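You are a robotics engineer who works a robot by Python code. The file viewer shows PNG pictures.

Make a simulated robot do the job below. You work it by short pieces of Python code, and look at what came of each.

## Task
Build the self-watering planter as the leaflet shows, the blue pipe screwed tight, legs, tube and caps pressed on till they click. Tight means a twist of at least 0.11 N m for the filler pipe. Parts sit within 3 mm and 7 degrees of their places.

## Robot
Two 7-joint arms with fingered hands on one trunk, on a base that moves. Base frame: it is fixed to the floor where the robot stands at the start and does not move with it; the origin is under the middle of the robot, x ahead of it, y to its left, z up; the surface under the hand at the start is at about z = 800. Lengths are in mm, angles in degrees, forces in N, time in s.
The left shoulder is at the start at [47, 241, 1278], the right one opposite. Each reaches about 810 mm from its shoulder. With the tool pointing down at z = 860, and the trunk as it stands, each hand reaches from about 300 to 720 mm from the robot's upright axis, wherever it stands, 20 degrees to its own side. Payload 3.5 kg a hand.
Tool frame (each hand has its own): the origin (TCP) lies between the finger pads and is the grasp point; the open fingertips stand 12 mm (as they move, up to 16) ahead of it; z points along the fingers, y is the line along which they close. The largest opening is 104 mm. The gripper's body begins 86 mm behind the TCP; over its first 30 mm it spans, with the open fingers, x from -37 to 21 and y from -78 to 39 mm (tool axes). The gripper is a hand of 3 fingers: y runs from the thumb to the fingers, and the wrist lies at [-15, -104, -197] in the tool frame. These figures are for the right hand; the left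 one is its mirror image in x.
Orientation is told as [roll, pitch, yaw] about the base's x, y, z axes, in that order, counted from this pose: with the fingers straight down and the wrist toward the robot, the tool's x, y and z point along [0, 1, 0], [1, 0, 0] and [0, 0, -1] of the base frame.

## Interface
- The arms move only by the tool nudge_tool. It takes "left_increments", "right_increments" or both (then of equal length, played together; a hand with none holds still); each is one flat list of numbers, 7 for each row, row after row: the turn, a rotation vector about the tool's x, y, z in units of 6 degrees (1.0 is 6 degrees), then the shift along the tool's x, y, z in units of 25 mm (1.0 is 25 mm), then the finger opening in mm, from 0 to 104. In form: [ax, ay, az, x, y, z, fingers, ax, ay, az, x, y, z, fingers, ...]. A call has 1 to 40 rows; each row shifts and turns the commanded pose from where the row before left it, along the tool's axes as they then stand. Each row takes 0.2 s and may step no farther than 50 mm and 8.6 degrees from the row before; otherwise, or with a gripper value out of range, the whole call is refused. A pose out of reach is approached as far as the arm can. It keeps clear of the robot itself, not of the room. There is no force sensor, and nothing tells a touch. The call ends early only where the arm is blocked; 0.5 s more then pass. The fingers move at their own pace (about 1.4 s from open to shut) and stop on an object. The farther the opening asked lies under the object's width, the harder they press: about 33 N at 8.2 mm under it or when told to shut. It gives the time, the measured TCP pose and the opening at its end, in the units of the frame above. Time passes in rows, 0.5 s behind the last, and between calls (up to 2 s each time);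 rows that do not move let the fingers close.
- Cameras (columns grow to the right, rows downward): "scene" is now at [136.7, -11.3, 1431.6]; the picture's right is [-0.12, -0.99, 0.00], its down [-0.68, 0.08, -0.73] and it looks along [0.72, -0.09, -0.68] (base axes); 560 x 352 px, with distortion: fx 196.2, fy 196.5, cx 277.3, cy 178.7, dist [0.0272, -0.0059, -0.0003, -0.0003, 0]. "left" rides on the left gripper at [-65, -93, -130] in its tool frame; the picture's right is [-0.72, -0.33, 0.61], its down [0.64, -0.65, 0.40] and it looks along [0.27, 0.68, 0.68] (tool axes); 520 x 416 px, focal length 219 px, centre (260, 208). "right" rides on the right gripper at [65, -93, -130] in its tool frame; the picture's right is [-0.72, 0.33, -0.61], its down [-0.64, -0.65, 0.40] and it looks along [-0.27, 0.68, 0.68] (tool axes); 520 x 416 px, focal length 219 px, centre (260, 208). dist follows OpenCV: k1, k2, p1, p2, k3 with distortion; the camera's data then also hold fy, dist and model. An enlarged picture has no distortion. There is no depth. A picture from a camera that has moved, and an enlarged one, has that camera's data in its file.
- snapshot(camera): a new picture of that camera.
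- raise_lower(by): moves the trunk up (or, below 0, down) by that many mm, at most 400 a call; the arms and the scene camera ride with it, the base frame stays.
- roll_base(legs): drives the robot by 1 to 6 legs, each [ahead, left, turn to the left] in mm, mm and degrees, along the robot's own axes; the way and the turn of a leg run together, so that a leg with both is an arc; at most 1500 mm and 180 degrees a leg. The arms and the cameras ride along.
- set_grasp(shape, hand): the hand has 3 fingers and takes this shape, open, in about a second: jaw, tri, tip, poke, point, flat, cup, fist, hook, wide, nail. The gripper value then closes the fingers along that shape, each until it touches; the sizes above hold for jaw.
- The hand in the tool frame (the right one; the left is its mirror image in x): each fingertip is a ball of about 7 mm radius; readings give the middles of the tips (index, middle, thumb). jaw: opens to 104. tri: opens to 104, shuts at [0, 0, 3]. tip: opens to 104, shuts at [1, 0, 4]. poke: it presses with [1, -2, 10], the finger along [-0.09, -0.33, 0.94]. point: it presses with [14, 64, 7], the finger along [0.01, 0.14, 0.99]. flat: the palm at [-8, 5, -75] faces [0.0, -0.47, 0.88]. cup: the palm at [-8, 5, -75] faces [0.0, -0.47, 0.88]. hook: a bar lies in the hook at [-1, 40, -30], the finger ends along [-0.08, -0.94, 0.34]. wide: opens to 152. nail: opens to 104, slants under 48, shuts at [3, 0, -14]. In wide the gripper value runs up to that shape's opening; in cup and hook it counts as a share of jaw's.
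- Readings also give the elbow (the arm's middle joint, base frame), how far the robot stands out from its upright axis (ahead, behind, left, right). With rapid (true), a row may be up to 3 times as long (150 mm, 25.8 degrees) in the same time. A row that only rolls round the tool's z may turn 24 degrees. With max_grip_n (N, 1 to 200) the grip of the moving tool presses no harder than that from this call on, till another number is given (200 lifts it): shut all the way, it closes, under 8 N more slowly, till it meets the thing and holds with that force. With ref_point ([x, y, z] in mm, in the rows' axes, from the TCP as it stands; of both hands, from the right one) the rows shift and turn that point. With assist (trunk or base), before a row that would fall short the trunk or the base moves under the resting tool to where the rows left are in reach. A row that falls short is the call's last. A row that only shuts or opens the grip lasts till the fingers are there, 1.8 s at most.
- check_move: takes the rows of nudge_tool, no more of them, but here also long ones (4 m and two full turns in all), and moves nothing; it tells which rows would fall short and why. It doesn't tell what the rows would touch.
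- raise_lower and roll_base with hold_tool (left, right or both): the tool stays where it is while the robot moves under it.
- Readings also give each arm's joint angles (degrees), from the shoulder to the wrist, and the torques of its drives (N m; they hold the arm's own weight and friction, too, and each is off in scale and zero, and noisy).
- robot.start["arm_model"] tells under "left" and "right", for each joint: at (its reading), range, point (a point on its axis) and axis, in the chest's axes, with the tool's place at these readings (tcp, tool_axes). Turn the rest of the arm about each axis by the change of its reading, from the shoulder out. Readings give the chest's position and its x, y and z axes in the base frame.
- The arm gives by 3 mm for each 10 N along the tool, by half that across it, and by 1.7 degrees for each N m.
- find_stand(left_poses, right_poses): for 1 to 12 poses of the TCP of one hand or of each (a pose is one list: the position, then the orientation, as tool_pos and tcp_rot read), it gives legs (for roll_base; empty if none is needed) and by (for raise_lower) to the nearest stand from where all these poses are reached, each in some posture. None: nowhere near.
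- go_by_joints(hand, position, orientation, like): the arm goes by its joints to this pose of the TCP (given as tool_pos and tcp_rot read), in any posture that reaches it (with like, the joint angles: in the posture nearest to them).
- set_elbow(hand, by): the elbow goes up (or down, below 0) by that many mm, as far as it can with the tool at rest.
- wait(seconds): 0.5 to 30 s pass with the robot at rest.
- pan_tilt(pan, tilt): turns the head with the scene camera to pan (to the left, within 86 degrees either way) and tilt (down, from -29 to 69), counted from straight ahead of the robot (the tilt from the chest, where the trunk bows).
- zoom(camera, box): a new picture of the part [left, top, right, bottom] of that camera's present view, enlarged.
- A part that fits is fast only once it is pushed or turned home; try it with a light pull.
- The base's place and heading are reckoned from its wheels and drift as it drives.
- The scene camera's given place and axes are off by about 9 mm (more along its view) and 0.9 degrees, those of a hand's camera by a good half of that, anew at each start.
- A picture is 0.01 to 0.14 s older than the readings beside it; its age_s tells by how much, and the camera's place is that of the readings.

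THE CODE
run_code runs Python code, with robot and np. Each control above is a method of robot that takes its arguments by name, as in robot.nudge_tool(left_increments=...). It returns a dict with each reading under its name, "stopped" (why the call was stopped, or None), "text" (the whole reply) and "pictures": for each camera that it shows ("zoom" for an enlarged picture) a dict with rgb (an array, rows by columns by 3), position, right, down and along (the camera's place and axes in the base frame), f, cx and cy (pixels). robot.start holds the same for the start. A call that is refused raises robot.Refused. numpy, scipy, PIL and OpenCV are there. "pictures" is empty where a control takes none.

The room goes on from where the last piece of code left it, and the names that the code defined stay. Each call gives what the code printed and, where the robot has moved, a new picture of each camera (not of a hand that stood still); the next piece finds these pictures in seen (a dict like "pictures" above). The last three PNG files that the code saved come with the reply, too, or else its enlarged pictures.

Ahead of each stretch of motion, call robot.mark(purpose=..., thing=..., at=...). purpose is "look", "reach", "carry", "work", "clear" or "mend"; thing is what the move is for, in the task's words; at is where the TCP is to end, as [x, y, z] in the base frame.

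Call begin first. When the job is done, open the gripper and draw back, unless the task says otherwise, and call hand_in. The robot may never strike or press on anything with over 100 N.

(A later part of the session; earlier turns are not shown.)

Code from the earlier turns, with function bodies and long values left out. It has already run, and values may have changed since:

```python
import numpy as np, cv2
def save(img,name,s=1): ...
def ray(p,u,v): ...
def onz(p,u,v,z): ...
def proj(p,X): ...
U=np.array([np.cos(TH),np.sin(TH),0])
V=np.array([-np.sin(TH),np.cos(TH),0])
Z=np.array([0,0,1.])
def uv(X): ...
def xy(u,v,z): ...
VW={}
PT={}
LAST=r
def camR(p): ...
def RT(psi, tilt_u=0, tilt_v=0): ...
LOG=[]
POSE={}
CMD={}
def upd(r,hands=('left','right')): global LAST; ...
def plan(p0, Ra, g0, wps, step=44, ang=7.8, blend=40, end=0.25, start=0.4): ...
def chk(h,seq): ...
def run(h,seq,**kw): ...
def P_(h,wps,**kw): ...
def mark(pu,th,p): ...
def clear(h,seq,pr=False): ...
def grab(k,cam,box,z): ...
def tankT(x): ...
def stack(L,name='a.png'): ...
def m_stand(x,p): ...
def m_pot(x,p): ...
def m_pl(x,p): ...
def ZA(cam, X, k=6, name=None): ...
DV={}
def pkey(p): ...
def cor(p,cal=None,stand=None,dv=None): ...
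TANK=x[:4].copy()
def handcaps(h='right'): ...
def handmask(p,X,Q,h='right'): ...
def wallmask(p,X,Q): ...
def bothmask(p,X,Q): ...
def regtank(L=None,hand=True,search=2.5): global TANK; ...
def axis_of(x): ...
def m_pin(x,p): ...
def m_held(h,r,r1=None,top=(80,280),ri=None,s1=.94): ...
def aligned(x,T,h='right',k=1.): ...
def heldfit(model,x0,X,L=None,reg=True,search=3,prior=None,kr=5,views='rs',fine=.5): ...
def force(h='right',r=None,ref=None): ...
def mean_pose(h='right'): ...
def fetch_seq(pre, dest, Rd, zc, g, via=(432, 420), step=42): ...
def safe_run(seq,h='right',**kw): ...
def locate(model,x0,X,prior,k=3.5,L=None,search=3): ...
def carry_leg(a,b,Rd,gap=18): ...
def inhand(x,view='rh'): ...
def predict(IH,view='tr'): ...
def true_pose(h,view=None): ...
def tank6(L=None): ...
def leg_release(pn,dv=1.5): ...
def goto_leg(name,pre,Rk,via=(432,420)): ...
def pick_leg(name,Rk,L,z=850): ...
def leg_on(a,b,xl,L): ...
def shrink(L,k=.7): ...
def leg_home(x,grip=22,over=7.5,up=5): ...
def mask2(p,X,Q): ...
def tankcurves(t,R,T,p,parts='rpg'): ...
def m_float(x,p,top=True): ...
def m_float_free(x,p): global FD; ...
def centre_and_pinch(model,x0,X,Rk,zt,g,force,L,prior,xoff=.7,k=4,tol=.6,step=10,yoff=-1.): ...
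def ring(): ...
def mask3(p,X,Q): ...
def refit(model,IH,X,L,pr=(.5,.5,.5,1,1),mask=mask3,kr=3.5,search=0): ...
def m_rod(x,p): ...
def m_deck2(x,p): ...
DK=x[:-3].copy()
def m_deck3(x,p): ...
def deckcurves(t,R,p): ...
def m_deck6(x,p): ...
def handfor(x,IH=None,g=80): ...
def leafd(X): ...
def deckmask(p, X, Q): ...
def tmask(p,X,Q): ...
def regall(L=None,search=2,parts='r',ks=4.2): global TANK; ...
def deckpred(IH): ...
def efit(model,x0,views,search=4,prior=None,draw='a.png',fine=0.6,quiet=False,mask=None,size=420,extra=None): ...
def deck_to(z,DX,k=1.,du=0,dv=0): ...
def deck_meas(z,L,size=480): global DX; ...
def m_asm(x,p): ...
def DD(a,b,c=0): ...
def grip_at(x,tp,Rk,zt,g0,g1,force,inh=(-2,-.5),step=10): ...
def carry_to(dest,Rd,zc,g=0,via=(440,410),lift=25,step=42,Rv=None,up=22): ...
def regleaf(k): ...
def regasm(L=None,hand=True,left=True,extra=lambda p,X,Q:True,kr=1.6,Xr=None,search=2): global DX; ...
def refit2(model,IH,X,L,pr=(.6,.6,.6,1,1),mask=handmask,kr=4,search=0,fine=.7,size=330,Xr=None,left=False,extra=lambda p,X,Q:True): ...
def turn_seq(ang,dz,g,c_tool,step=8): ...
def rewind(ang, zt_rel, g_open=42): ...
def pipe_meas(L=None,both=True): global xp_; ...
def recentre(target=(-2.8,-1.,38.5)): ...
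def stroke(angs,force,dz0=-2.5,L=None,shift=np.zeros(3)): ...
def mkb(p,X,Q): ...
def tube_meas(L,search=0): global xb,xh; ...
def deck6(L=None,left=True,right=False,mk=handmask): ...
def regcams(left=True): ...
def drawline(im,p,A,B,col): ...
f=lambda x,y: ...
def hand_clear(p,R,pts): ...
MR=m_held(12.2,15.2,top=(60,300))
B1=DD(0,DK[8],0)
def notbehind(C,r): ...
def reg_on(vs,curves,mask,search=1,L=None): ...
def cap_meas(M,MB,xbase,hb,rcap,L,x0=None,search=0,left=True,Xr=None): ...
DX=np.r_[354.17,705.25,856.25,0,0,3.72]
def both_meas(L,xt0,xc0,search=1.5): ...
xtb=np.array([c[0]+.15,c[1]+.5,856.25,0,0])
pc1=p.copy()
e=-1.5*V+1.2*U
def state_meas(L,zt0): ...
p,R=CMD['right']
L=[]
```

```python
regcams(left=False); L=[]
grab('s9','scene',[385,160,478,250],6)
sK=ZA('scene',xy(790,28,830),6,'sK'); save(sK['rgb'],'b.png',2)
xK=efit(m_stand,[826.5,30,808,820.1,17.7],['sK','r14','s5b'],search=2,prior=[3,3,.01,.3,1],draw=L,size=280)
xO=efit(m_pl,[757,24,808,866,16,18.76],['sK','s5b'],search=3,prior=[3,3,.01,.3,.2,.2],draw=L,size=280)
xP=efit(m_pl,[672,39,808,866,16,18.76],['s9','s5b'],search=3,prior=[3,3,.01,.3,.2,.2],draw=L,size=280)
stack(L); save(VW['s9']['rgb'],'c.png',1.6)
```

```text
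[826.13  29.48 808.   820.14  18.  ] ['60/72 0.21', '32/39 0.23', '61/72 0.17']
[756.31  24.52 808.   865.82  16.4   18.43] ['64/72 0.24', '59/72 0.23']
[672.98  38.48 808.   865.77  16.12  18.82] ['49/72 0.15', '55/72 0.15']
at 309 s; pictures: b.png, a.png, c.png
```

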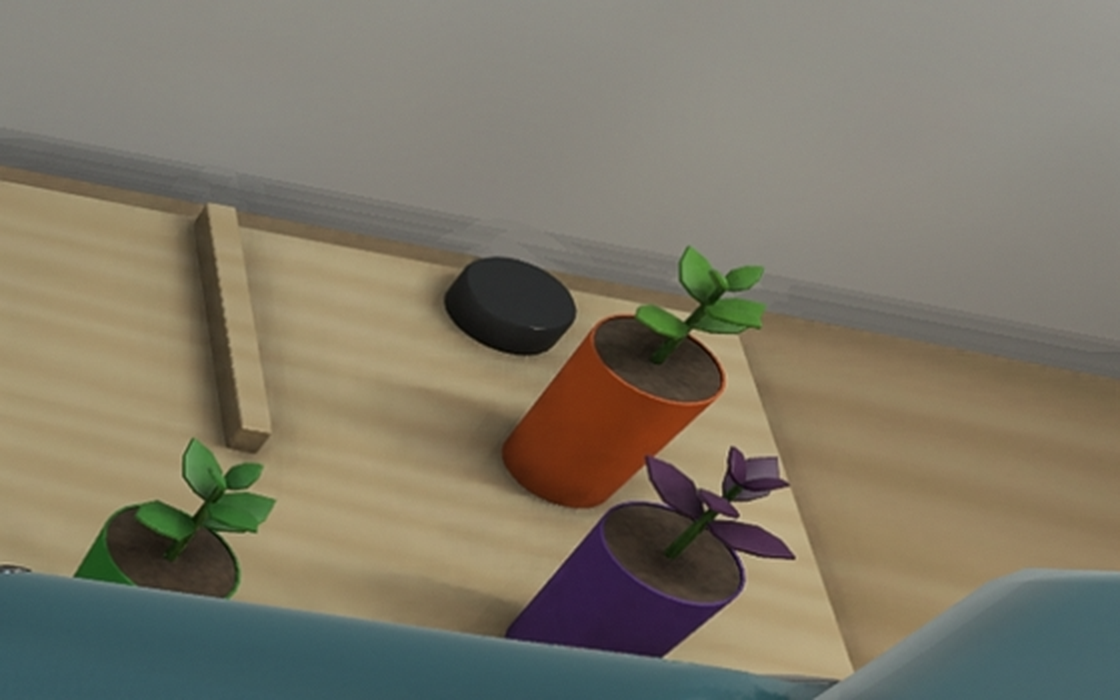

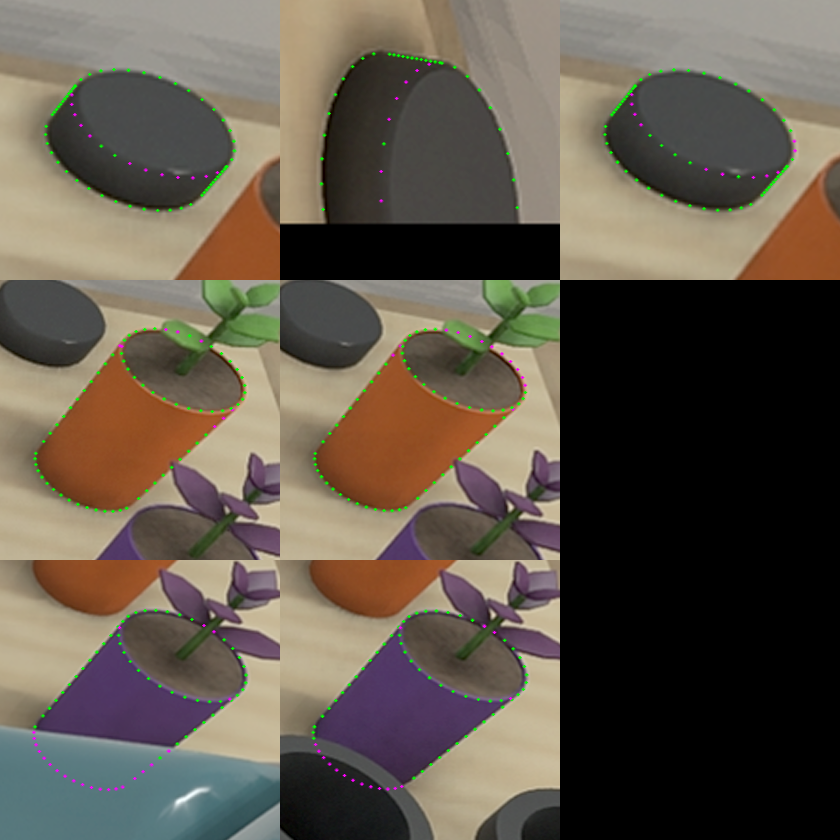

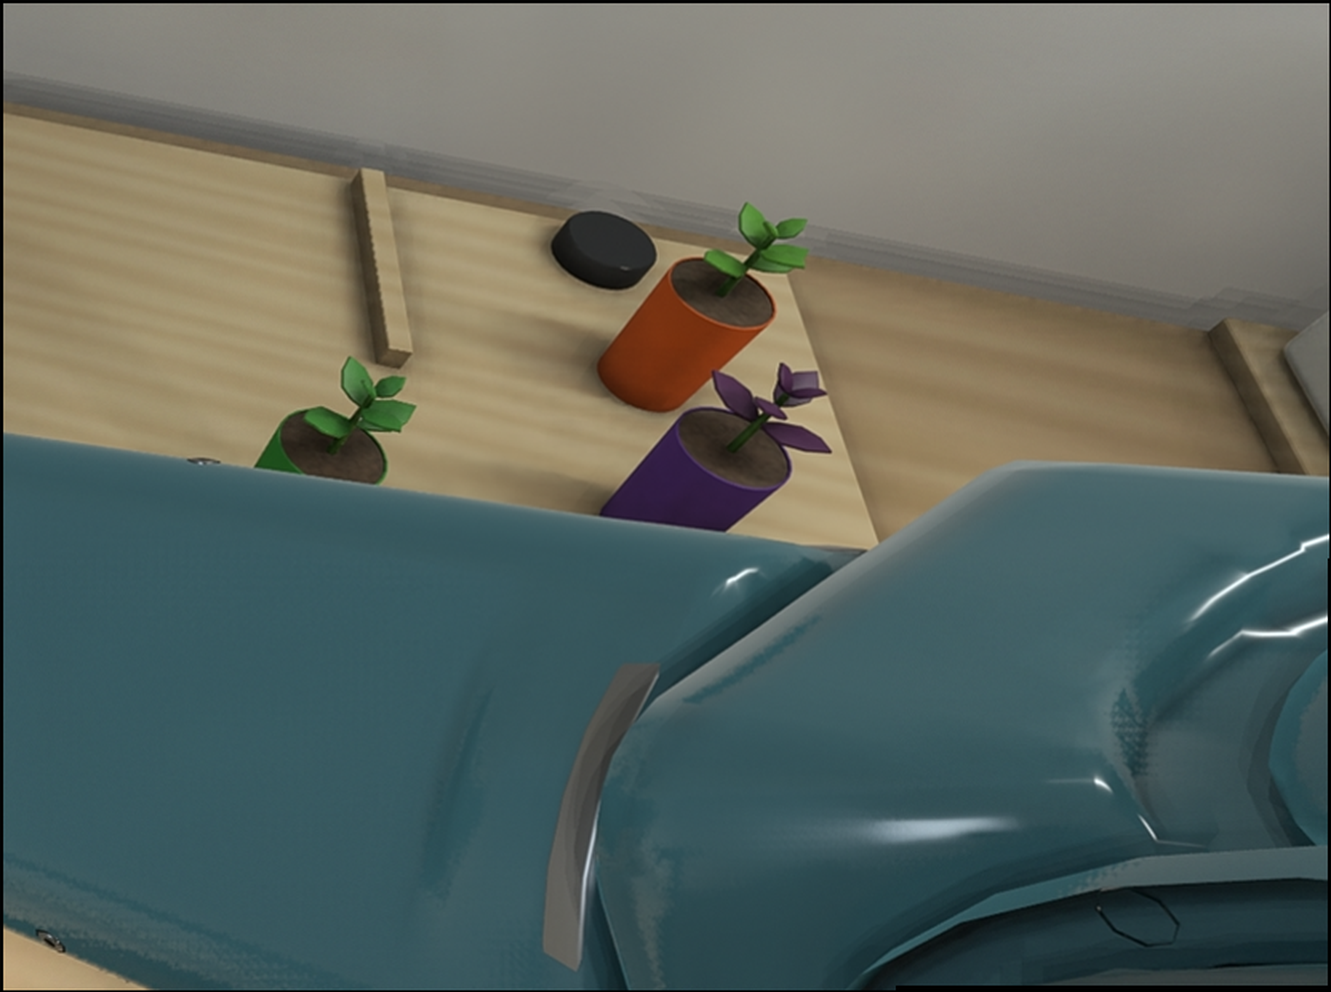

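```python
sw=grab('sw','scene',[235,45,291,100],6)
o,d=ray(cor(sw),sw['rgb'].shape[1]/2,sw['rgb'].shape[0]/2); t_=(866-o@U)/(d@U); Xs=o+d*t_; print(uv(Xs))
for k,v in VW.items():
    p=cor(v); q=proj(p,Xs); H,W=p['rgb'].shape[:2]
    if (Xs-p['position'])@p['along']>0 and 0<q[0]<W and 0<q[1]<H: print(k,q.round(),uv(p['position']))
for k in ['s0','sK']:
    pass
print('bench back edge',uv(onz(sK,600/2,272/2,800)),uv(onz(sK,1100/2,374/2,800)),uv(onz(sK,20/2,168/2,800)))
print('board back edge',uv(onz(sK,400/2,243/2,808)),uv(onz(sK,20/2,185/2,808)))
print('rail',uv(onz(sK,208/2,204/2,818)),uv(onz(sK,235/2,207/2,818)),uv(onz(sK,240/2,430/2,818)),uv(onz(sK,269/2,433/2,818)),uv(onz(sK,228/2,447/2,808)),uv(onz(sK,258/2,450/2,808)))
l=robot.snapshot(camera='left')['pictures']['left']; save(l['rgb'],'a.png',2); save(sw['rgb'],'b.png',2)
```

```text
[ 866.   742.9 1149.2]
l0 [134.  23.] [ 200.   226.3 1144. ]
r1 [817. 235.] [ 341.1  524.6 1129.8]
r13 [755.  26.] [ 412.8  294.4 1017.9]
sw [280. 256.] [ 116.7  465.4 1438.3]
bench back edge [869.5 -15.2 800. ] [ 865.4 -173.4  800. ] [866.5 184.8 800. ]
board back edge [855.4  57.7 808. ] [847.6 188.9 808. ]
rail [845.1 128.1 818. ] [846.2 118.9 818. ] [734.7 129.5 818. ] [736.1 120.3 818. ] [735.6 128.8 808. ] [737.1 119.2 808. ]
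at 309 s; pictures: a.png, b.png
```

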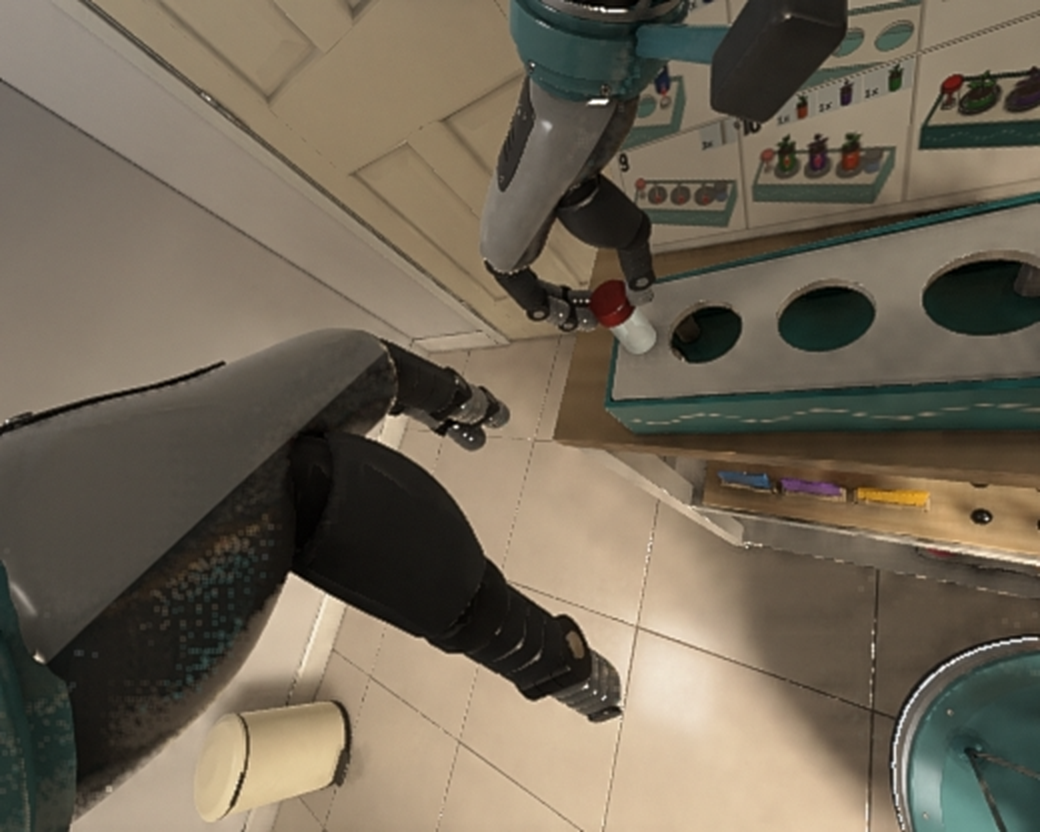

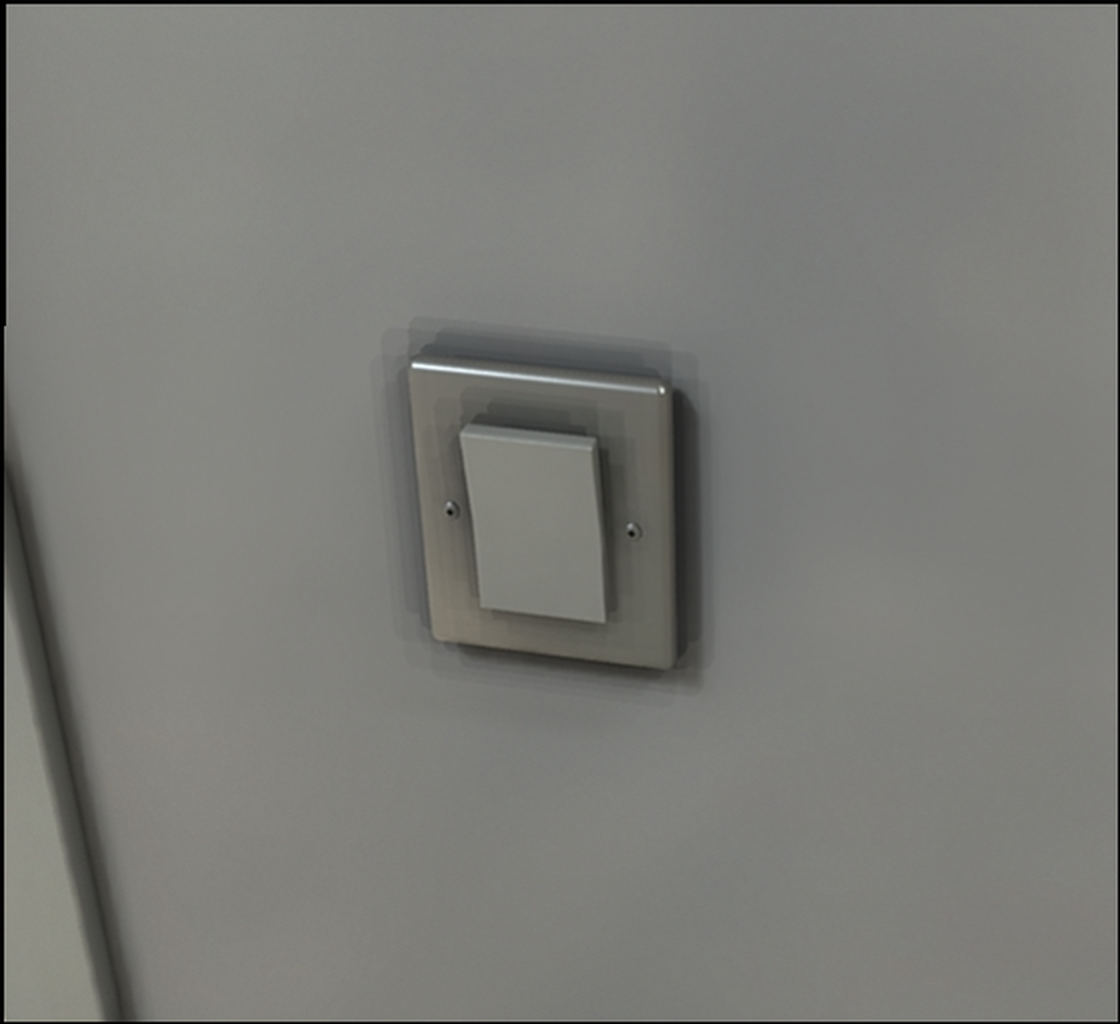

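```python
swc=cor(sw); tiles=[]
for k in ['l0','r1','r13']:
    p=cor(VW[k]); im=p['rgb'].copy(); q0=proj(p,Xs).astype(int)
    S=4; x0_,y0_=max(q0[0]-70,0),max(q0[1]-70,0); crop=np.zeros((140,140,3),np.uint8); c_=im[y0_:y0_+140,x0_:x0_+140]; crop[:c_.shape[0],:c_.shape[1]]=c_
    crop=cv2.resize(crop,None,fx=S,fy=S,interpolation=cv2.INTER_CUBIC); crop=(255*(crop/255.)**.7).astype(np.uint8)
    for (px,py) in [(451,511),(632,532),(672,668)]:
        o,d=ray(swc,px/2,py/2)
        for u_,col in [(850,(255,0,0)),(866,(255,255,0)),(882,(0,255,0)),(898,(0,255,255))]:
            q=(proj(p,o+d*(u_-o@U)/(d@U))-[x0_,y0_])*S; cv2.circle(crop,(int(q[0]),int(q[1])),2,col,-1)
    tiles.append(crop)
save(np.concatenate(tiles,1),'a.png')
```

```text
at 309 s; pictures: a.png
```

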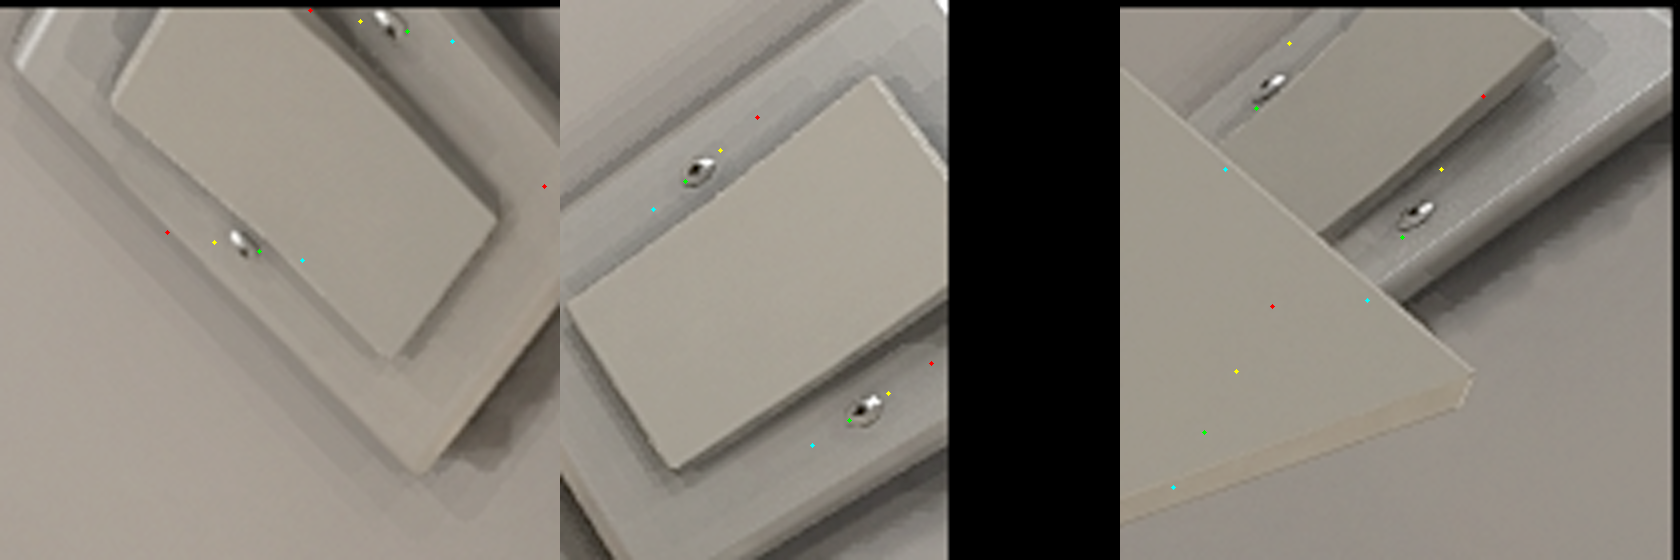

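```python
p,R=CMD['right']; pd=p-4.0*Z
s0=[(p-2*Z,R,10),(pd,R,10),(pd,R,52)]
Rk=RT(-65,0,-2.5); hi=xy(812,42,1085)
w=[(pd+34*Z,R,52),(xy(372,620,965),RT(85),52),(xy(445,350,1000),RT(42),54),(xy(640,170,1050),RT(-12),54),(hi,Rk,54)]
seq=plan(pd,R,52,w,blend=[10,60,80,60],step=46)
clear('right',seq,pr=True); r=chk('right',s0+seq); print(r['text'][:600])
```

```text
[345.6 823.9 933.7] [185, 164, 221, 266, 231]
[348.3 803.6 951.4] [190, 171, 225, 275, 240]
[354.  759.6 954.6] [182, 168, 217, 277, 241]
[359.6 715.7 957.9] [174, 165, 208, 279, 242]
[365.4 671.7 961.2] [166, 162, 199, 280, 244]
[372.5 628.1 965. ] [157, 158, 189, 281, 245]
[381.8 584.9 969.7] [145, 154, 176, 281, 247]
[393.  542.2 975.1] [132, 149, 162, 280, 249]
[404.5 499.7 980.6] [119, 143, 148, 279, 257]
[416.  457.1 986.1] [107, 143, 134, 280, 270]
[427.8 414.6 991.7] [94, 152, 120, 282, 286]
[444.2 374.2 997.9] [95, 166, 113, 282, 301]
[ 465.1  339.4 1004.5] [109, 180, 118, 277, 311]
[ 489.4  309.9 1011.3] [130, 191, 132, 267, 316]
[ 516.3  284.2 1018.3] [153, 201, 152, 254, 317]
[ 543.5  259.1 1025.2] [181, 212, 178, 241, 318]
[ 570.7  234.  1032.2] [212, 226, 211, 230, 320]
[ 597.9  208.9 1039.2] [244, 242, 246, 224, 323]
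[ 624.5  185.1 1045.8] [276, 259, 282, 224, 327]
[ 650.3  163.5 1051.7] [308, 275, 316, 228, 330]
[ 675.4  143.8 1057.2] [338, 292, 348, 239, 334]
[ 699.9  125.4 1062.2] [367, 310, 379, 254, 338]
[ 724.3  107.3 1067.2] [395, 330, 409, 276, 346]
[ 748.7   89.1 1072.1] [424, 352, 438, 303, 356]
[ 773.2   70.9 1077.1] [452, 376, 466, 335, 371]
[ 792.9   56.2 1081.1] [475, 397, 489, 364, 385]
[ 805.9   46.5 1083.8] [489, 411, 504, 384, 396]
[ 812.   42. 1085.] [496, 418, 511, 393, 402]
min leaflet dist finger,thumb,knuckle,cam,wrist [ 94 143 113 224 231]
31 rows: right hand would fall short: row 13, 14, 15 (row 13: joint 4 at its end (1 is at the shoulder); short by 32.0 mm and 5.0 degrees; another posture of the arm reaches the last pose; with assist the robot looks for a place from which the rows are in reach)
right hand would fall short: row 13, 14, 15 (row 13: joint 4 at its end (1 is at the shoulder); short by 32.0 mm and 5.0 degrees; another posture of the arm reaches the last pose; with assist the robot looks for a place from which the rows are in reach)
right fingertips at the last pose, as now bent (base frame): [[689.0, -456.0, 1080.0], [672.0, -453.0, 1080.0], [689.0, -420.0, 1079.0]]
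at 309 s; pictures: scene
```

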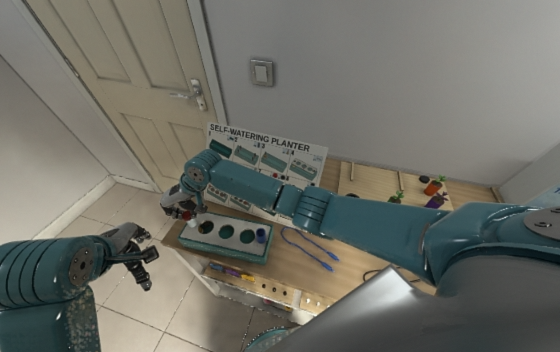

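```python
def wr(seq,sh=(208,269,1293)): return [int(np.linalg.norm(uv(p+R@[-15,-104,-197])-np.array(sh))) for p,R,g in seq]
w=[(pd+34*Z,R,52),(xy(375,620,950),RT(98),52),(xy(448,360,945),RT(75),54),(xy(640,165,1000),RT(5),54),(hi,Rk,54)]
seq=plan(pd,R,52,w,blend=[10,60,80,60],step=46,ang=8.3)
clear('right',seq); print(wr(seq)); r=chk('right',s0+seq); print(r['text'][:600])
```

```text
min leaflet dist finger,thumb,knuckle,cam,wrist [ 78 109  96 238 203]
[514, 490, 453, 416, 382, 351, 323, 300, 283, 273, 269, 273, 280, 288, 297, 307, 319, 332, 347, 362, 377, 393, 411, 431, 454, 480, 508, 533, 550, 558]
33 rows: every row is in reach
every row is in reach
right fingertips at the last pose, as now bent (base frame): [[689.0, -457.0, 1080.0], [671.0, -453.0, 1080.0], [689.0, -420.0, 1078.0]]
at 309 s; pictures: scene
```

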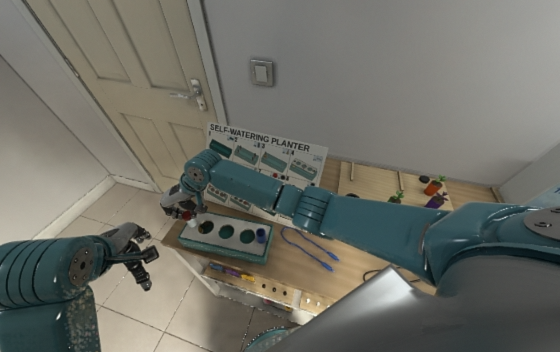

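```python
mark('clear','red cap',pd); run('right',s0)
mark('reach','black cap',hi); run('right',seq)
L=[]; DX=np.r_[354.1,705.2,856.25,0,0,3.7]; regasm(L,hand=False); B1=DD(0,DK[8],0); c=uv(B1); xtb=np.array([c[0]+.15,c[1]+.5,856.25,0,0])
C=xy(xtb[0],xtb[1],885); vs=[ZA('scene',C,6,'sh'),ZA('left',C,5,'lh')]
xc_=efit(MR,[xtb[0],xtb[1],902.2,0,0],vs,search=1,prior=[.3,.3,2,1,1],draw=L,size=330)
Bt=xy(*xc_[:3]); nb=notbehind(([Bt],[Bt+12.2*Z]),[16.4])
xt_=efit(m_held(55,12.25,top=None,s1=.8),xtb,vs,search=1,prior=[.3,.3,3,1,1],mask=nb,draw=L,size=330); print(xtb); stack(L)
```

```text
right t 311.1 stopped None uvz [341.4 824.4 916.1] rd [342.5 824.5 916.5] cmd-meas [ 4.2 -0.5 -0.3] [-0.16  0.22 -0.6 ] psi 105.6 w 51.5 elbow [ 351.8  444.9 1091. ] q [48.1, -0.8, -44.8, 65.5, 42.4, -62.9, -22.1] chest z 1293.8
right t 318.2 stopped None uvz [ 812.7   43.4 1081.6] rd [ 814.1   44.9 1081.8] cmd-meas [-0.7 -1.4  3.4] [-0.26 -0.02 -0.33] psi -64.7 w 53.4 elbow [ 479.   138.9 1336.2] q [-47.3, 109.5, 13.2, 44.0, 87.1, -63.8, 84.5] chest z 1291.4
tank/deck [353.05 703.93   3.75 353.81 705.36   3.7 ] moved [ 0.01 -0.02 -0.   -0.29  0.16  0.  ]
[346.76 821.38 901.97  -0.07   0.62] ['54/62 0.23', '57/62 0.19']
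[346.45 821.21 856.7   -0.41   0.19] ['32/32 0.11', '33/33 0.09']
[346.45 821.2  856.25   0.     0.  ]
at 318 s; pictures: scene, right, a.png
```

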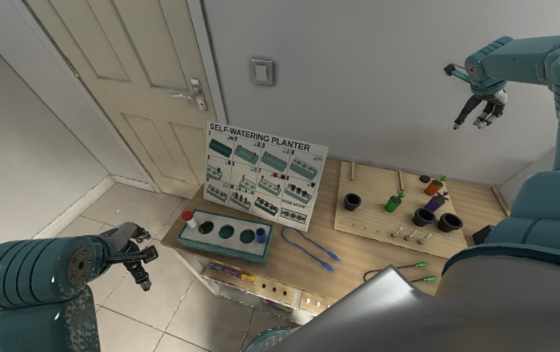

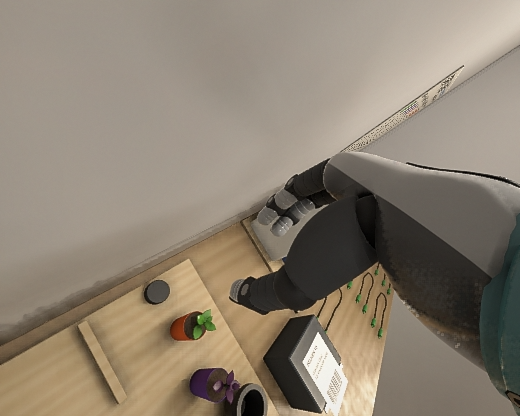

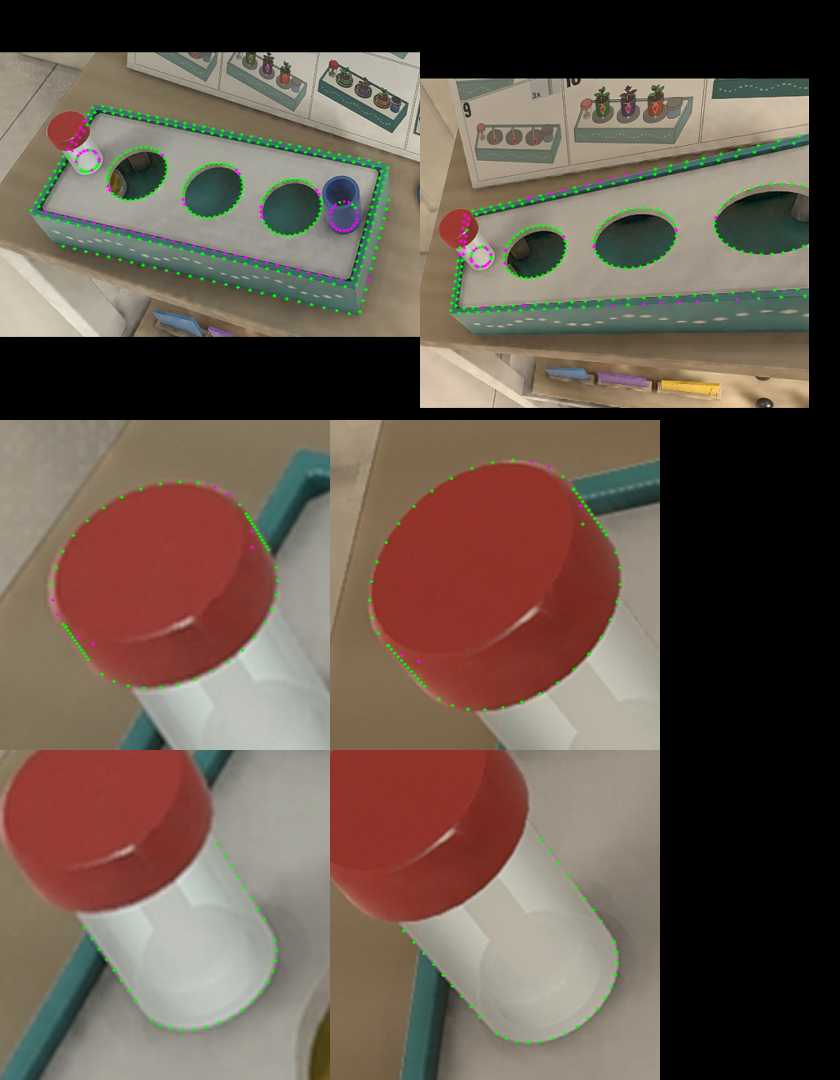

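```python
grab('s10','scene',[335,170,470,248],6); grab('r15','right',[130,270,330,416],3)
L=[]
POTS=[efit(m_pot,[u_,v_,808,855.8,28.8,21.9,22,12],['s10','s0'] if i<2 else ['s10','r15'],search=2,prior=[3,3,.01,1,.5,.5,1,1],draw=L,size=260) for i,(u_,v_) in enumerate([(598.4,322.3),(602.2,86.4),(604,7)])]
WK=[efit(m_stand,[*uv(PT['wick%d'%i])[:2],828,868.5,4],['s10','s0'],search=2,prior=[3,3,.01,2,1],draw=L,size=260) for i in (1,2,3)]
save(np.concatenate([np.concatenate(L[0:2],1),np.concatenate(L[2:4],1),np.concatenate(L[4:6],1)],0),'a.png'); save(VW['s10']['rgb'],'b.png',1.5); save(VW['r15']['rgb'],'c.png',1.5)
```

```text
[598.32 322.25 808.   855.97  28.81  21.89  21.27  11.96] ['110/144 0.12', '112/144 0.17']
[601.99  86.43 808.   856.22  28.84  21.9   20.16  11.99] ['113/144 0.18', '106/144 0.17']
[603.16   9.16 808.   856.23  28.87  21.97  21.9   11.88] ['115/144 0.13', '27/84 0.21']
[519.29 175.64 828.   869.28   3.34] ['51/72 0.20', '49/72 0.20']
[519.11 136.19 828.   869.95   3.07] ['56/72 0.25', '58/72 0.23']
[519.12  96.1  828.   869.92   2.94] ['48/72 0.23', '62/72 0.21']
at 318 s; pictures: a.png, b.png, c.png
```

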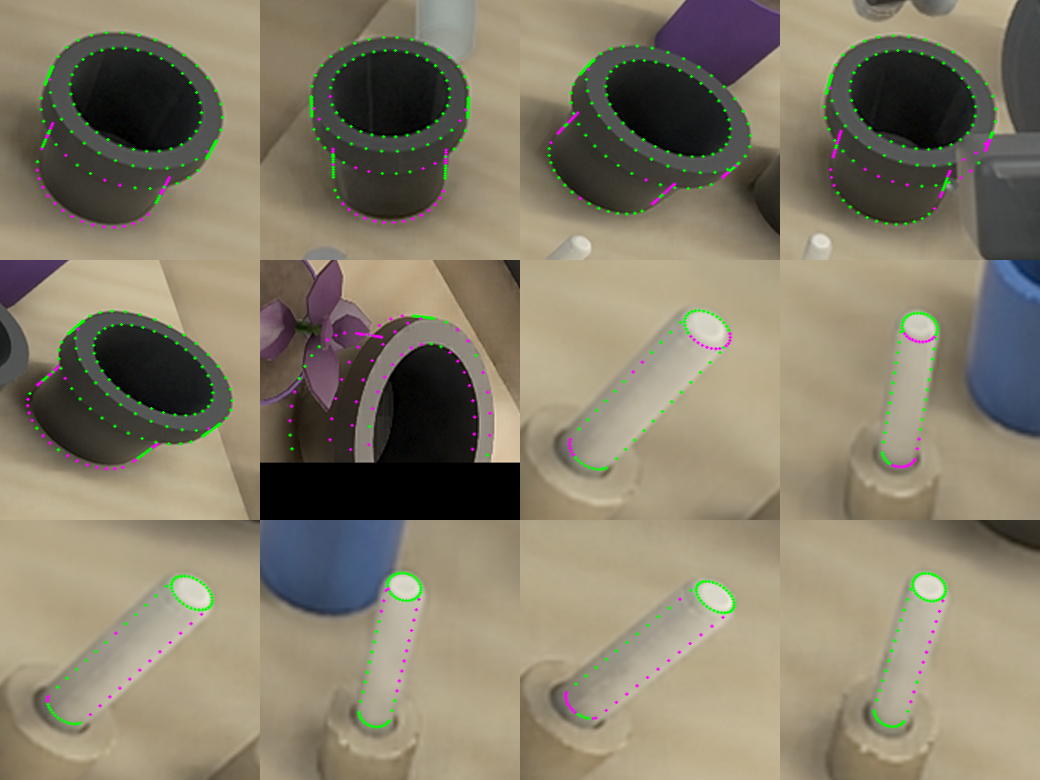

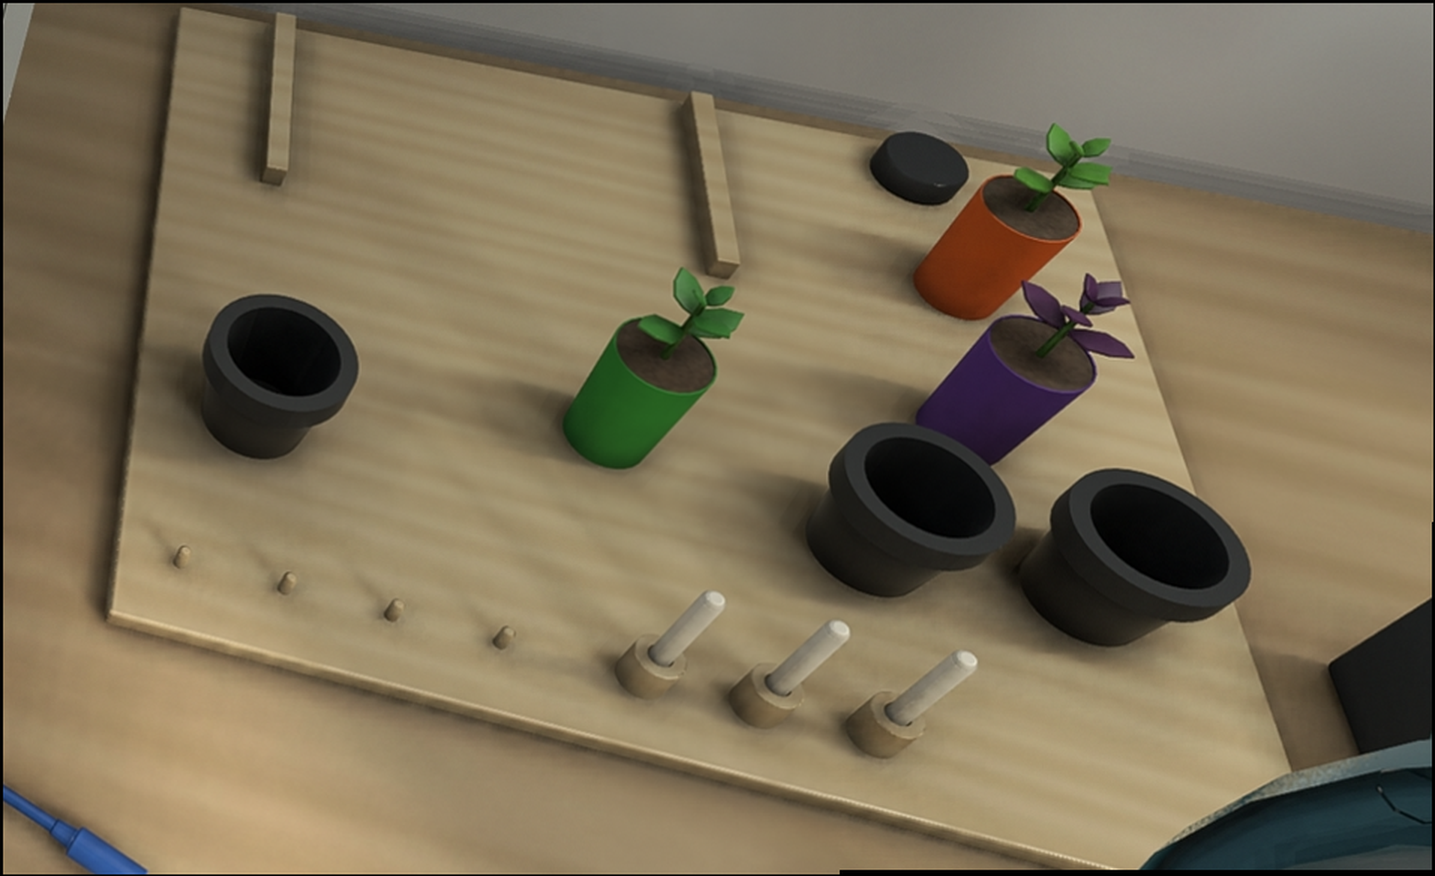

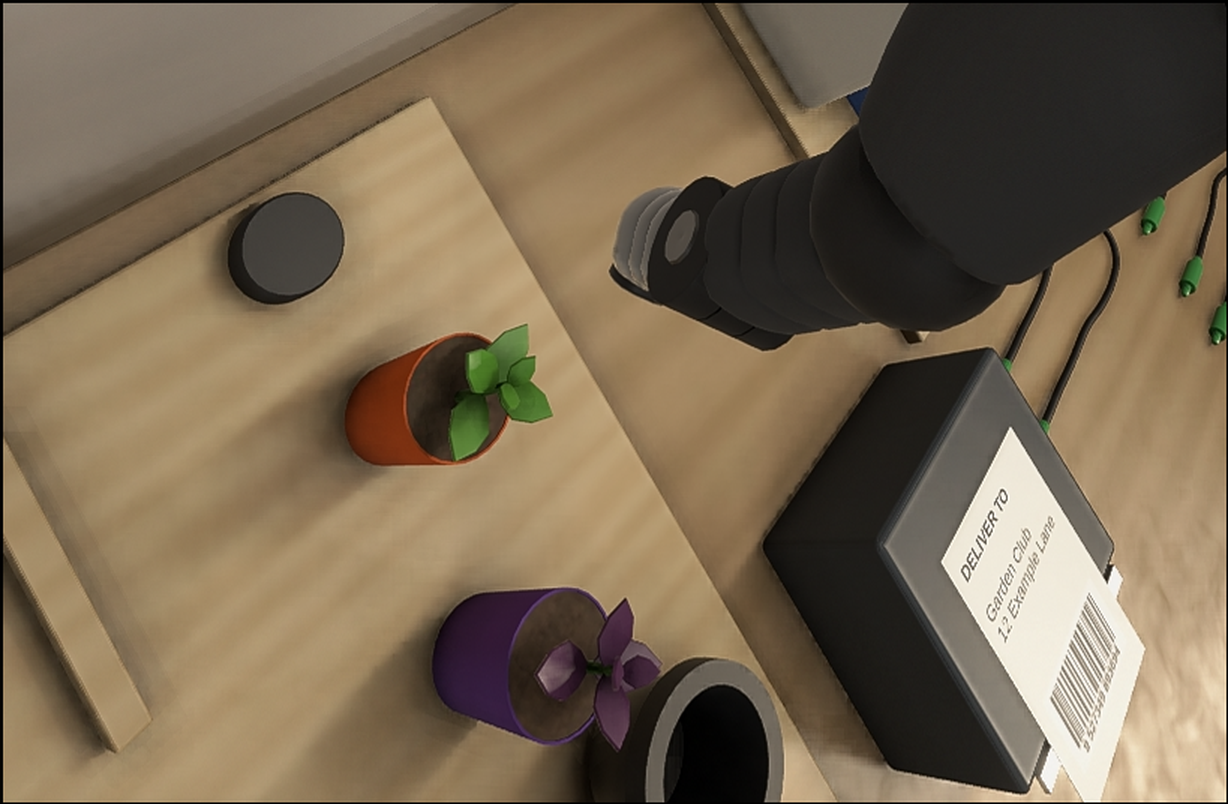

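```python
mark('reach','black cap',hi-180*Z)
r=robot.raise_lower(by=-180); print(r['stopped']); 
CMD_old=CMD['right']; upd(r); print(uv(POSE['right'][0]),uv(np.array(r['right_tool_pos'])),r['right_tcp_rot'],uv(POSE['left'][0]),r['chest position'],r['right_joint angles'],uv(np.array(r['right_elbow'])))
SCN=robot.snapshot(camera='scene')['pictures']['scene']; print(r['text'][:900])
```

```text
None
[813.3  44.3 903.7] [813.2  44.1 903.2] [-0.2, -2.4, -100.4] [187.8 782.7 822.6] [320.3, 337.3, 1115.6] [5.7, 84.0, 14.2, 58.1, 42.6, -84.1, 77.1] [ 476.6  110.9 1085.6]
time: 320.9
left_tool_pos: [612.4, 523.4, 823.2]
left_tcp_rot: [-0.2, 4.6, 9.0]
left_width: 103.2
left_shape: jaw
left_fingertips: [[-5.6, 58.1, 3.5], [10.5, 59.0, 3.6], [-0.2, -59.2, 2.6]]
left_joint angles: [15.3, -2.9, -22.2, 142.7, -14.5, -115.3, 12.1]
left_joint torques: [4.99, -2.11, -0.63, 3.8, -0.09, 0.64, 0.14]
left_elbow: [349.0, 560.2, 813.1]
right_tool_pos: [683.8, -442.3, 903.2]
right_tcp_rot: [-0.2, -2.4, -100.4]
right_width: 53.4
right_shape: jaw
right_fingertips: [[6.4, 33.3, 4.6], [-10.6, 33.9, 3.3], [-0.2, -35.5, 2.9]]
right_joint angles: [5.7, 84.0, 14.2, 58.1, 42.6, -84.1, 77.1]
right_joint torques: [2.84, 15.8, 3.87, 1.28, -0.74, 0.21, 0.04]
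right_elbow: [450.8, -190.4, 1085.6]
trunk travel left (down, up): [-209.0, 545.0]
robot x, y, heading: [245.1, 329.2, 8.8]
stands out: [472.0, 240.0, 296.0, 890.0]
chest position: [320.3, 337.3, 1115.6]
chest axes: [[0.9656, 0.1
at 321 s; pictures: scene, right, left
```

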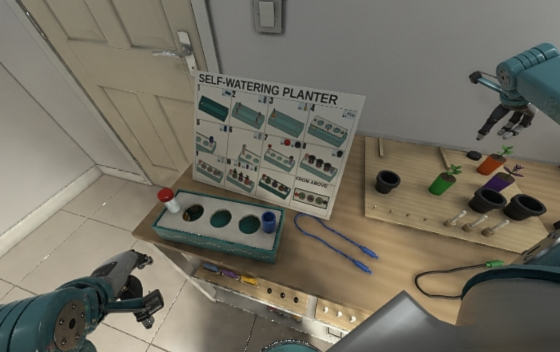

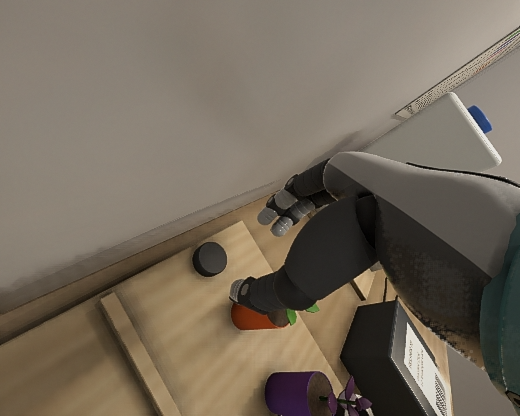

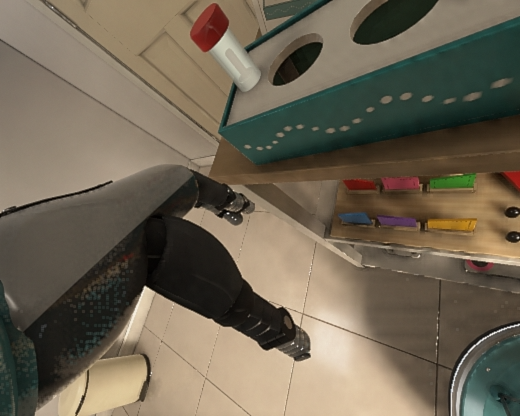

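```python
CMD['right']=(hi-180*Z,Rk); LOG[-1 if LOG[-1]['h']=='right' else -2]['cmd']=CMD['right']
L=[]; x,tp=locate(m_stand,xK,xy(xK[0],xK[1],814),[3,3,.01,.3,.1],L=L,k=5); print(uv(tp))
G=xy(x[0],x[1],843)-Rk@[-2.3,0,0]+(CMD['right'][0]-tp)*[1,1,0]*.6
mark('reach','black cap',G-21*Z); safe_run(P_('right',[(G+25*Z,Rk,54),(G,Rk,54)],step=24,blend=[12]))
x,tp=locate(m_stand,xK,xy(xK[0],xK[1],814),[3,3,.01,.3,.1],L=L,k=4); print(uv(tp),Rk.T@(xy(x[0],x[1],814)-tp))
chk('right',P_('right',[(G-22*Z,Rk,54)],step=10)); shrink(L,1)
z=robot.zoom(camera='scene',box=[455,50,560,190])['pictures']['zoom']; save(z['rgb'],'b.png',2)
```

```text
[826.31  27.71 808.   820.03  18.11] ['61/72 0.11']
[813.   43.3 903.8]
right t 322.7 stopped None uvz [830.   30.3 839. ] rd [830.3  29.9 837.9] cmd-meas [-2.2 -2.4  4. ] [-0.29 -0.11 -0.41] psi -64.6 w 53.4 elbow [ 490.6  140.9 1044.4] q [33.5, 74.8, -7.6, 43.6, 32.8, -75.3, 72.2] chest z 1115.8
[826.62  26.73 808.   820.32  18.06] ['39/47 0.10']
[829.5  29.3 839.9] [-3.69425021 -0.00648676 25.96821326]
5 rows: every row is in reach
at 323 s; pictures: scene, right, a.png, b.png
```

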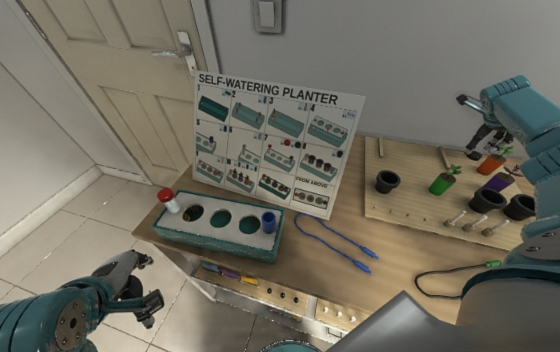

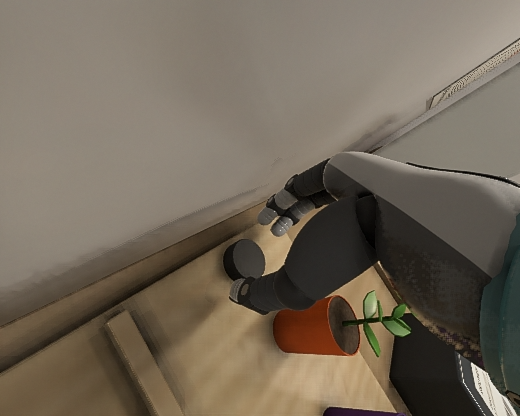

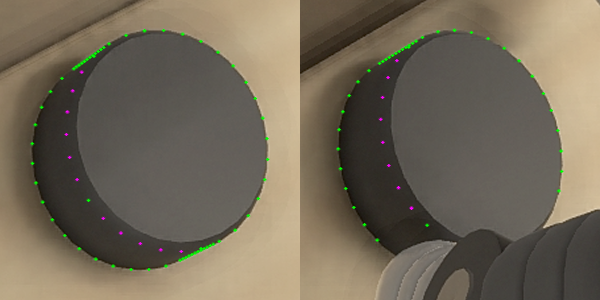

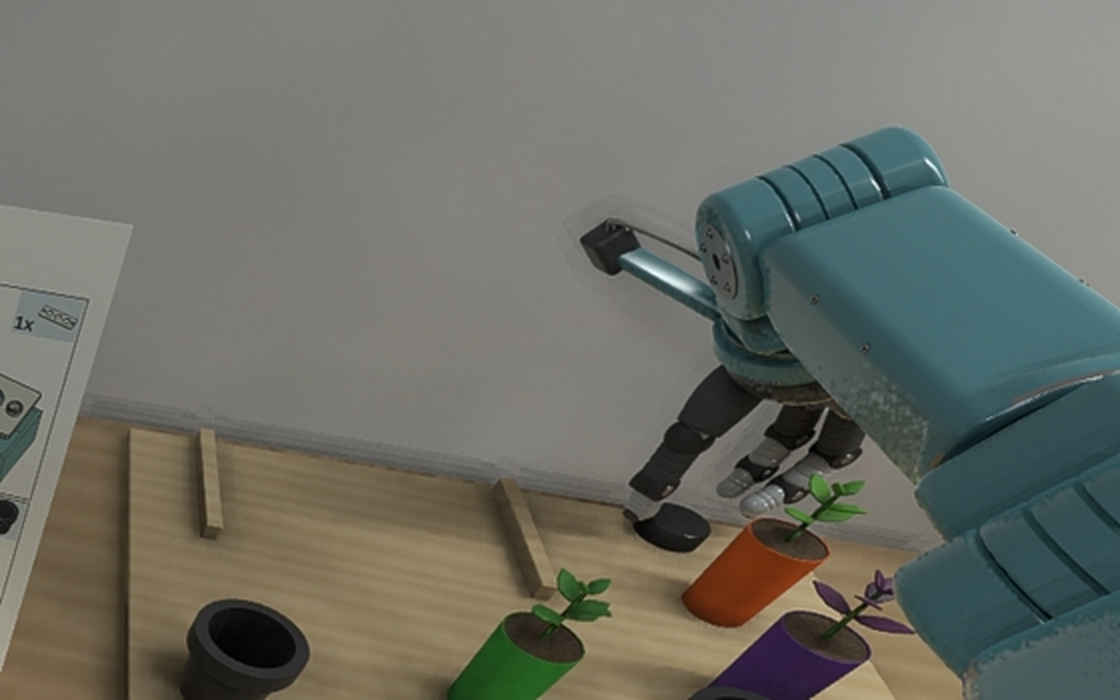

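```python
p,R=CMD['right']; G=p-17*Z-1.3*U-0.9*V
run('right',P_('right',[(G,Rk,54)],step=9))
L=[]; x,tp=locate(m_stand,x,xy(xK[0],xK[1],814),[3,3,.01,.3,.1],L=L,k=4); print(uv(tp),Rk.T@(xy(x[0],x[1],814)-tp),LAST['right_joint torques'])
x2=efit(m_stand,[x[0],x[1],808,820.1,18],['rp'],search=1,prior=[9,9,9,9,.01],mask=handmask,draw=None)
b=ZA('scene',xy(826,29,822),6,'sh'); save(b['rgb'][90:260,150:410],'b.png',4); shrink(L,1)
```

```text
right t 323.8 stopped None uvz [827.3  29.4 822.6] rd [827.4  30.6 823.2] cmd-meas [-0.8 -2.4  3.4] [-0.11 -0.14 -0.49] psi -64.5 w 53.4 elbow [ 488.8  142.9 1040. ] q [32.0, 73.6, -7.4, 42.7, 32.6, -73.4, 73.0] chest z 1115.8
[825.95  26.85 808.   820.44  18.11] ['38/48 0.15']
[827.3  28.8 823.7] [-2.00663749  0.78840659  9.72319244] [4.35, 15.35, 2.5, 1.72, -0.64, 0.24, -0.01]
[825.77  26.77 805.84 820.9   18.  ] ['43/46 0.17']
at 324 s; pictures: scene, right, b.png, a.png
```

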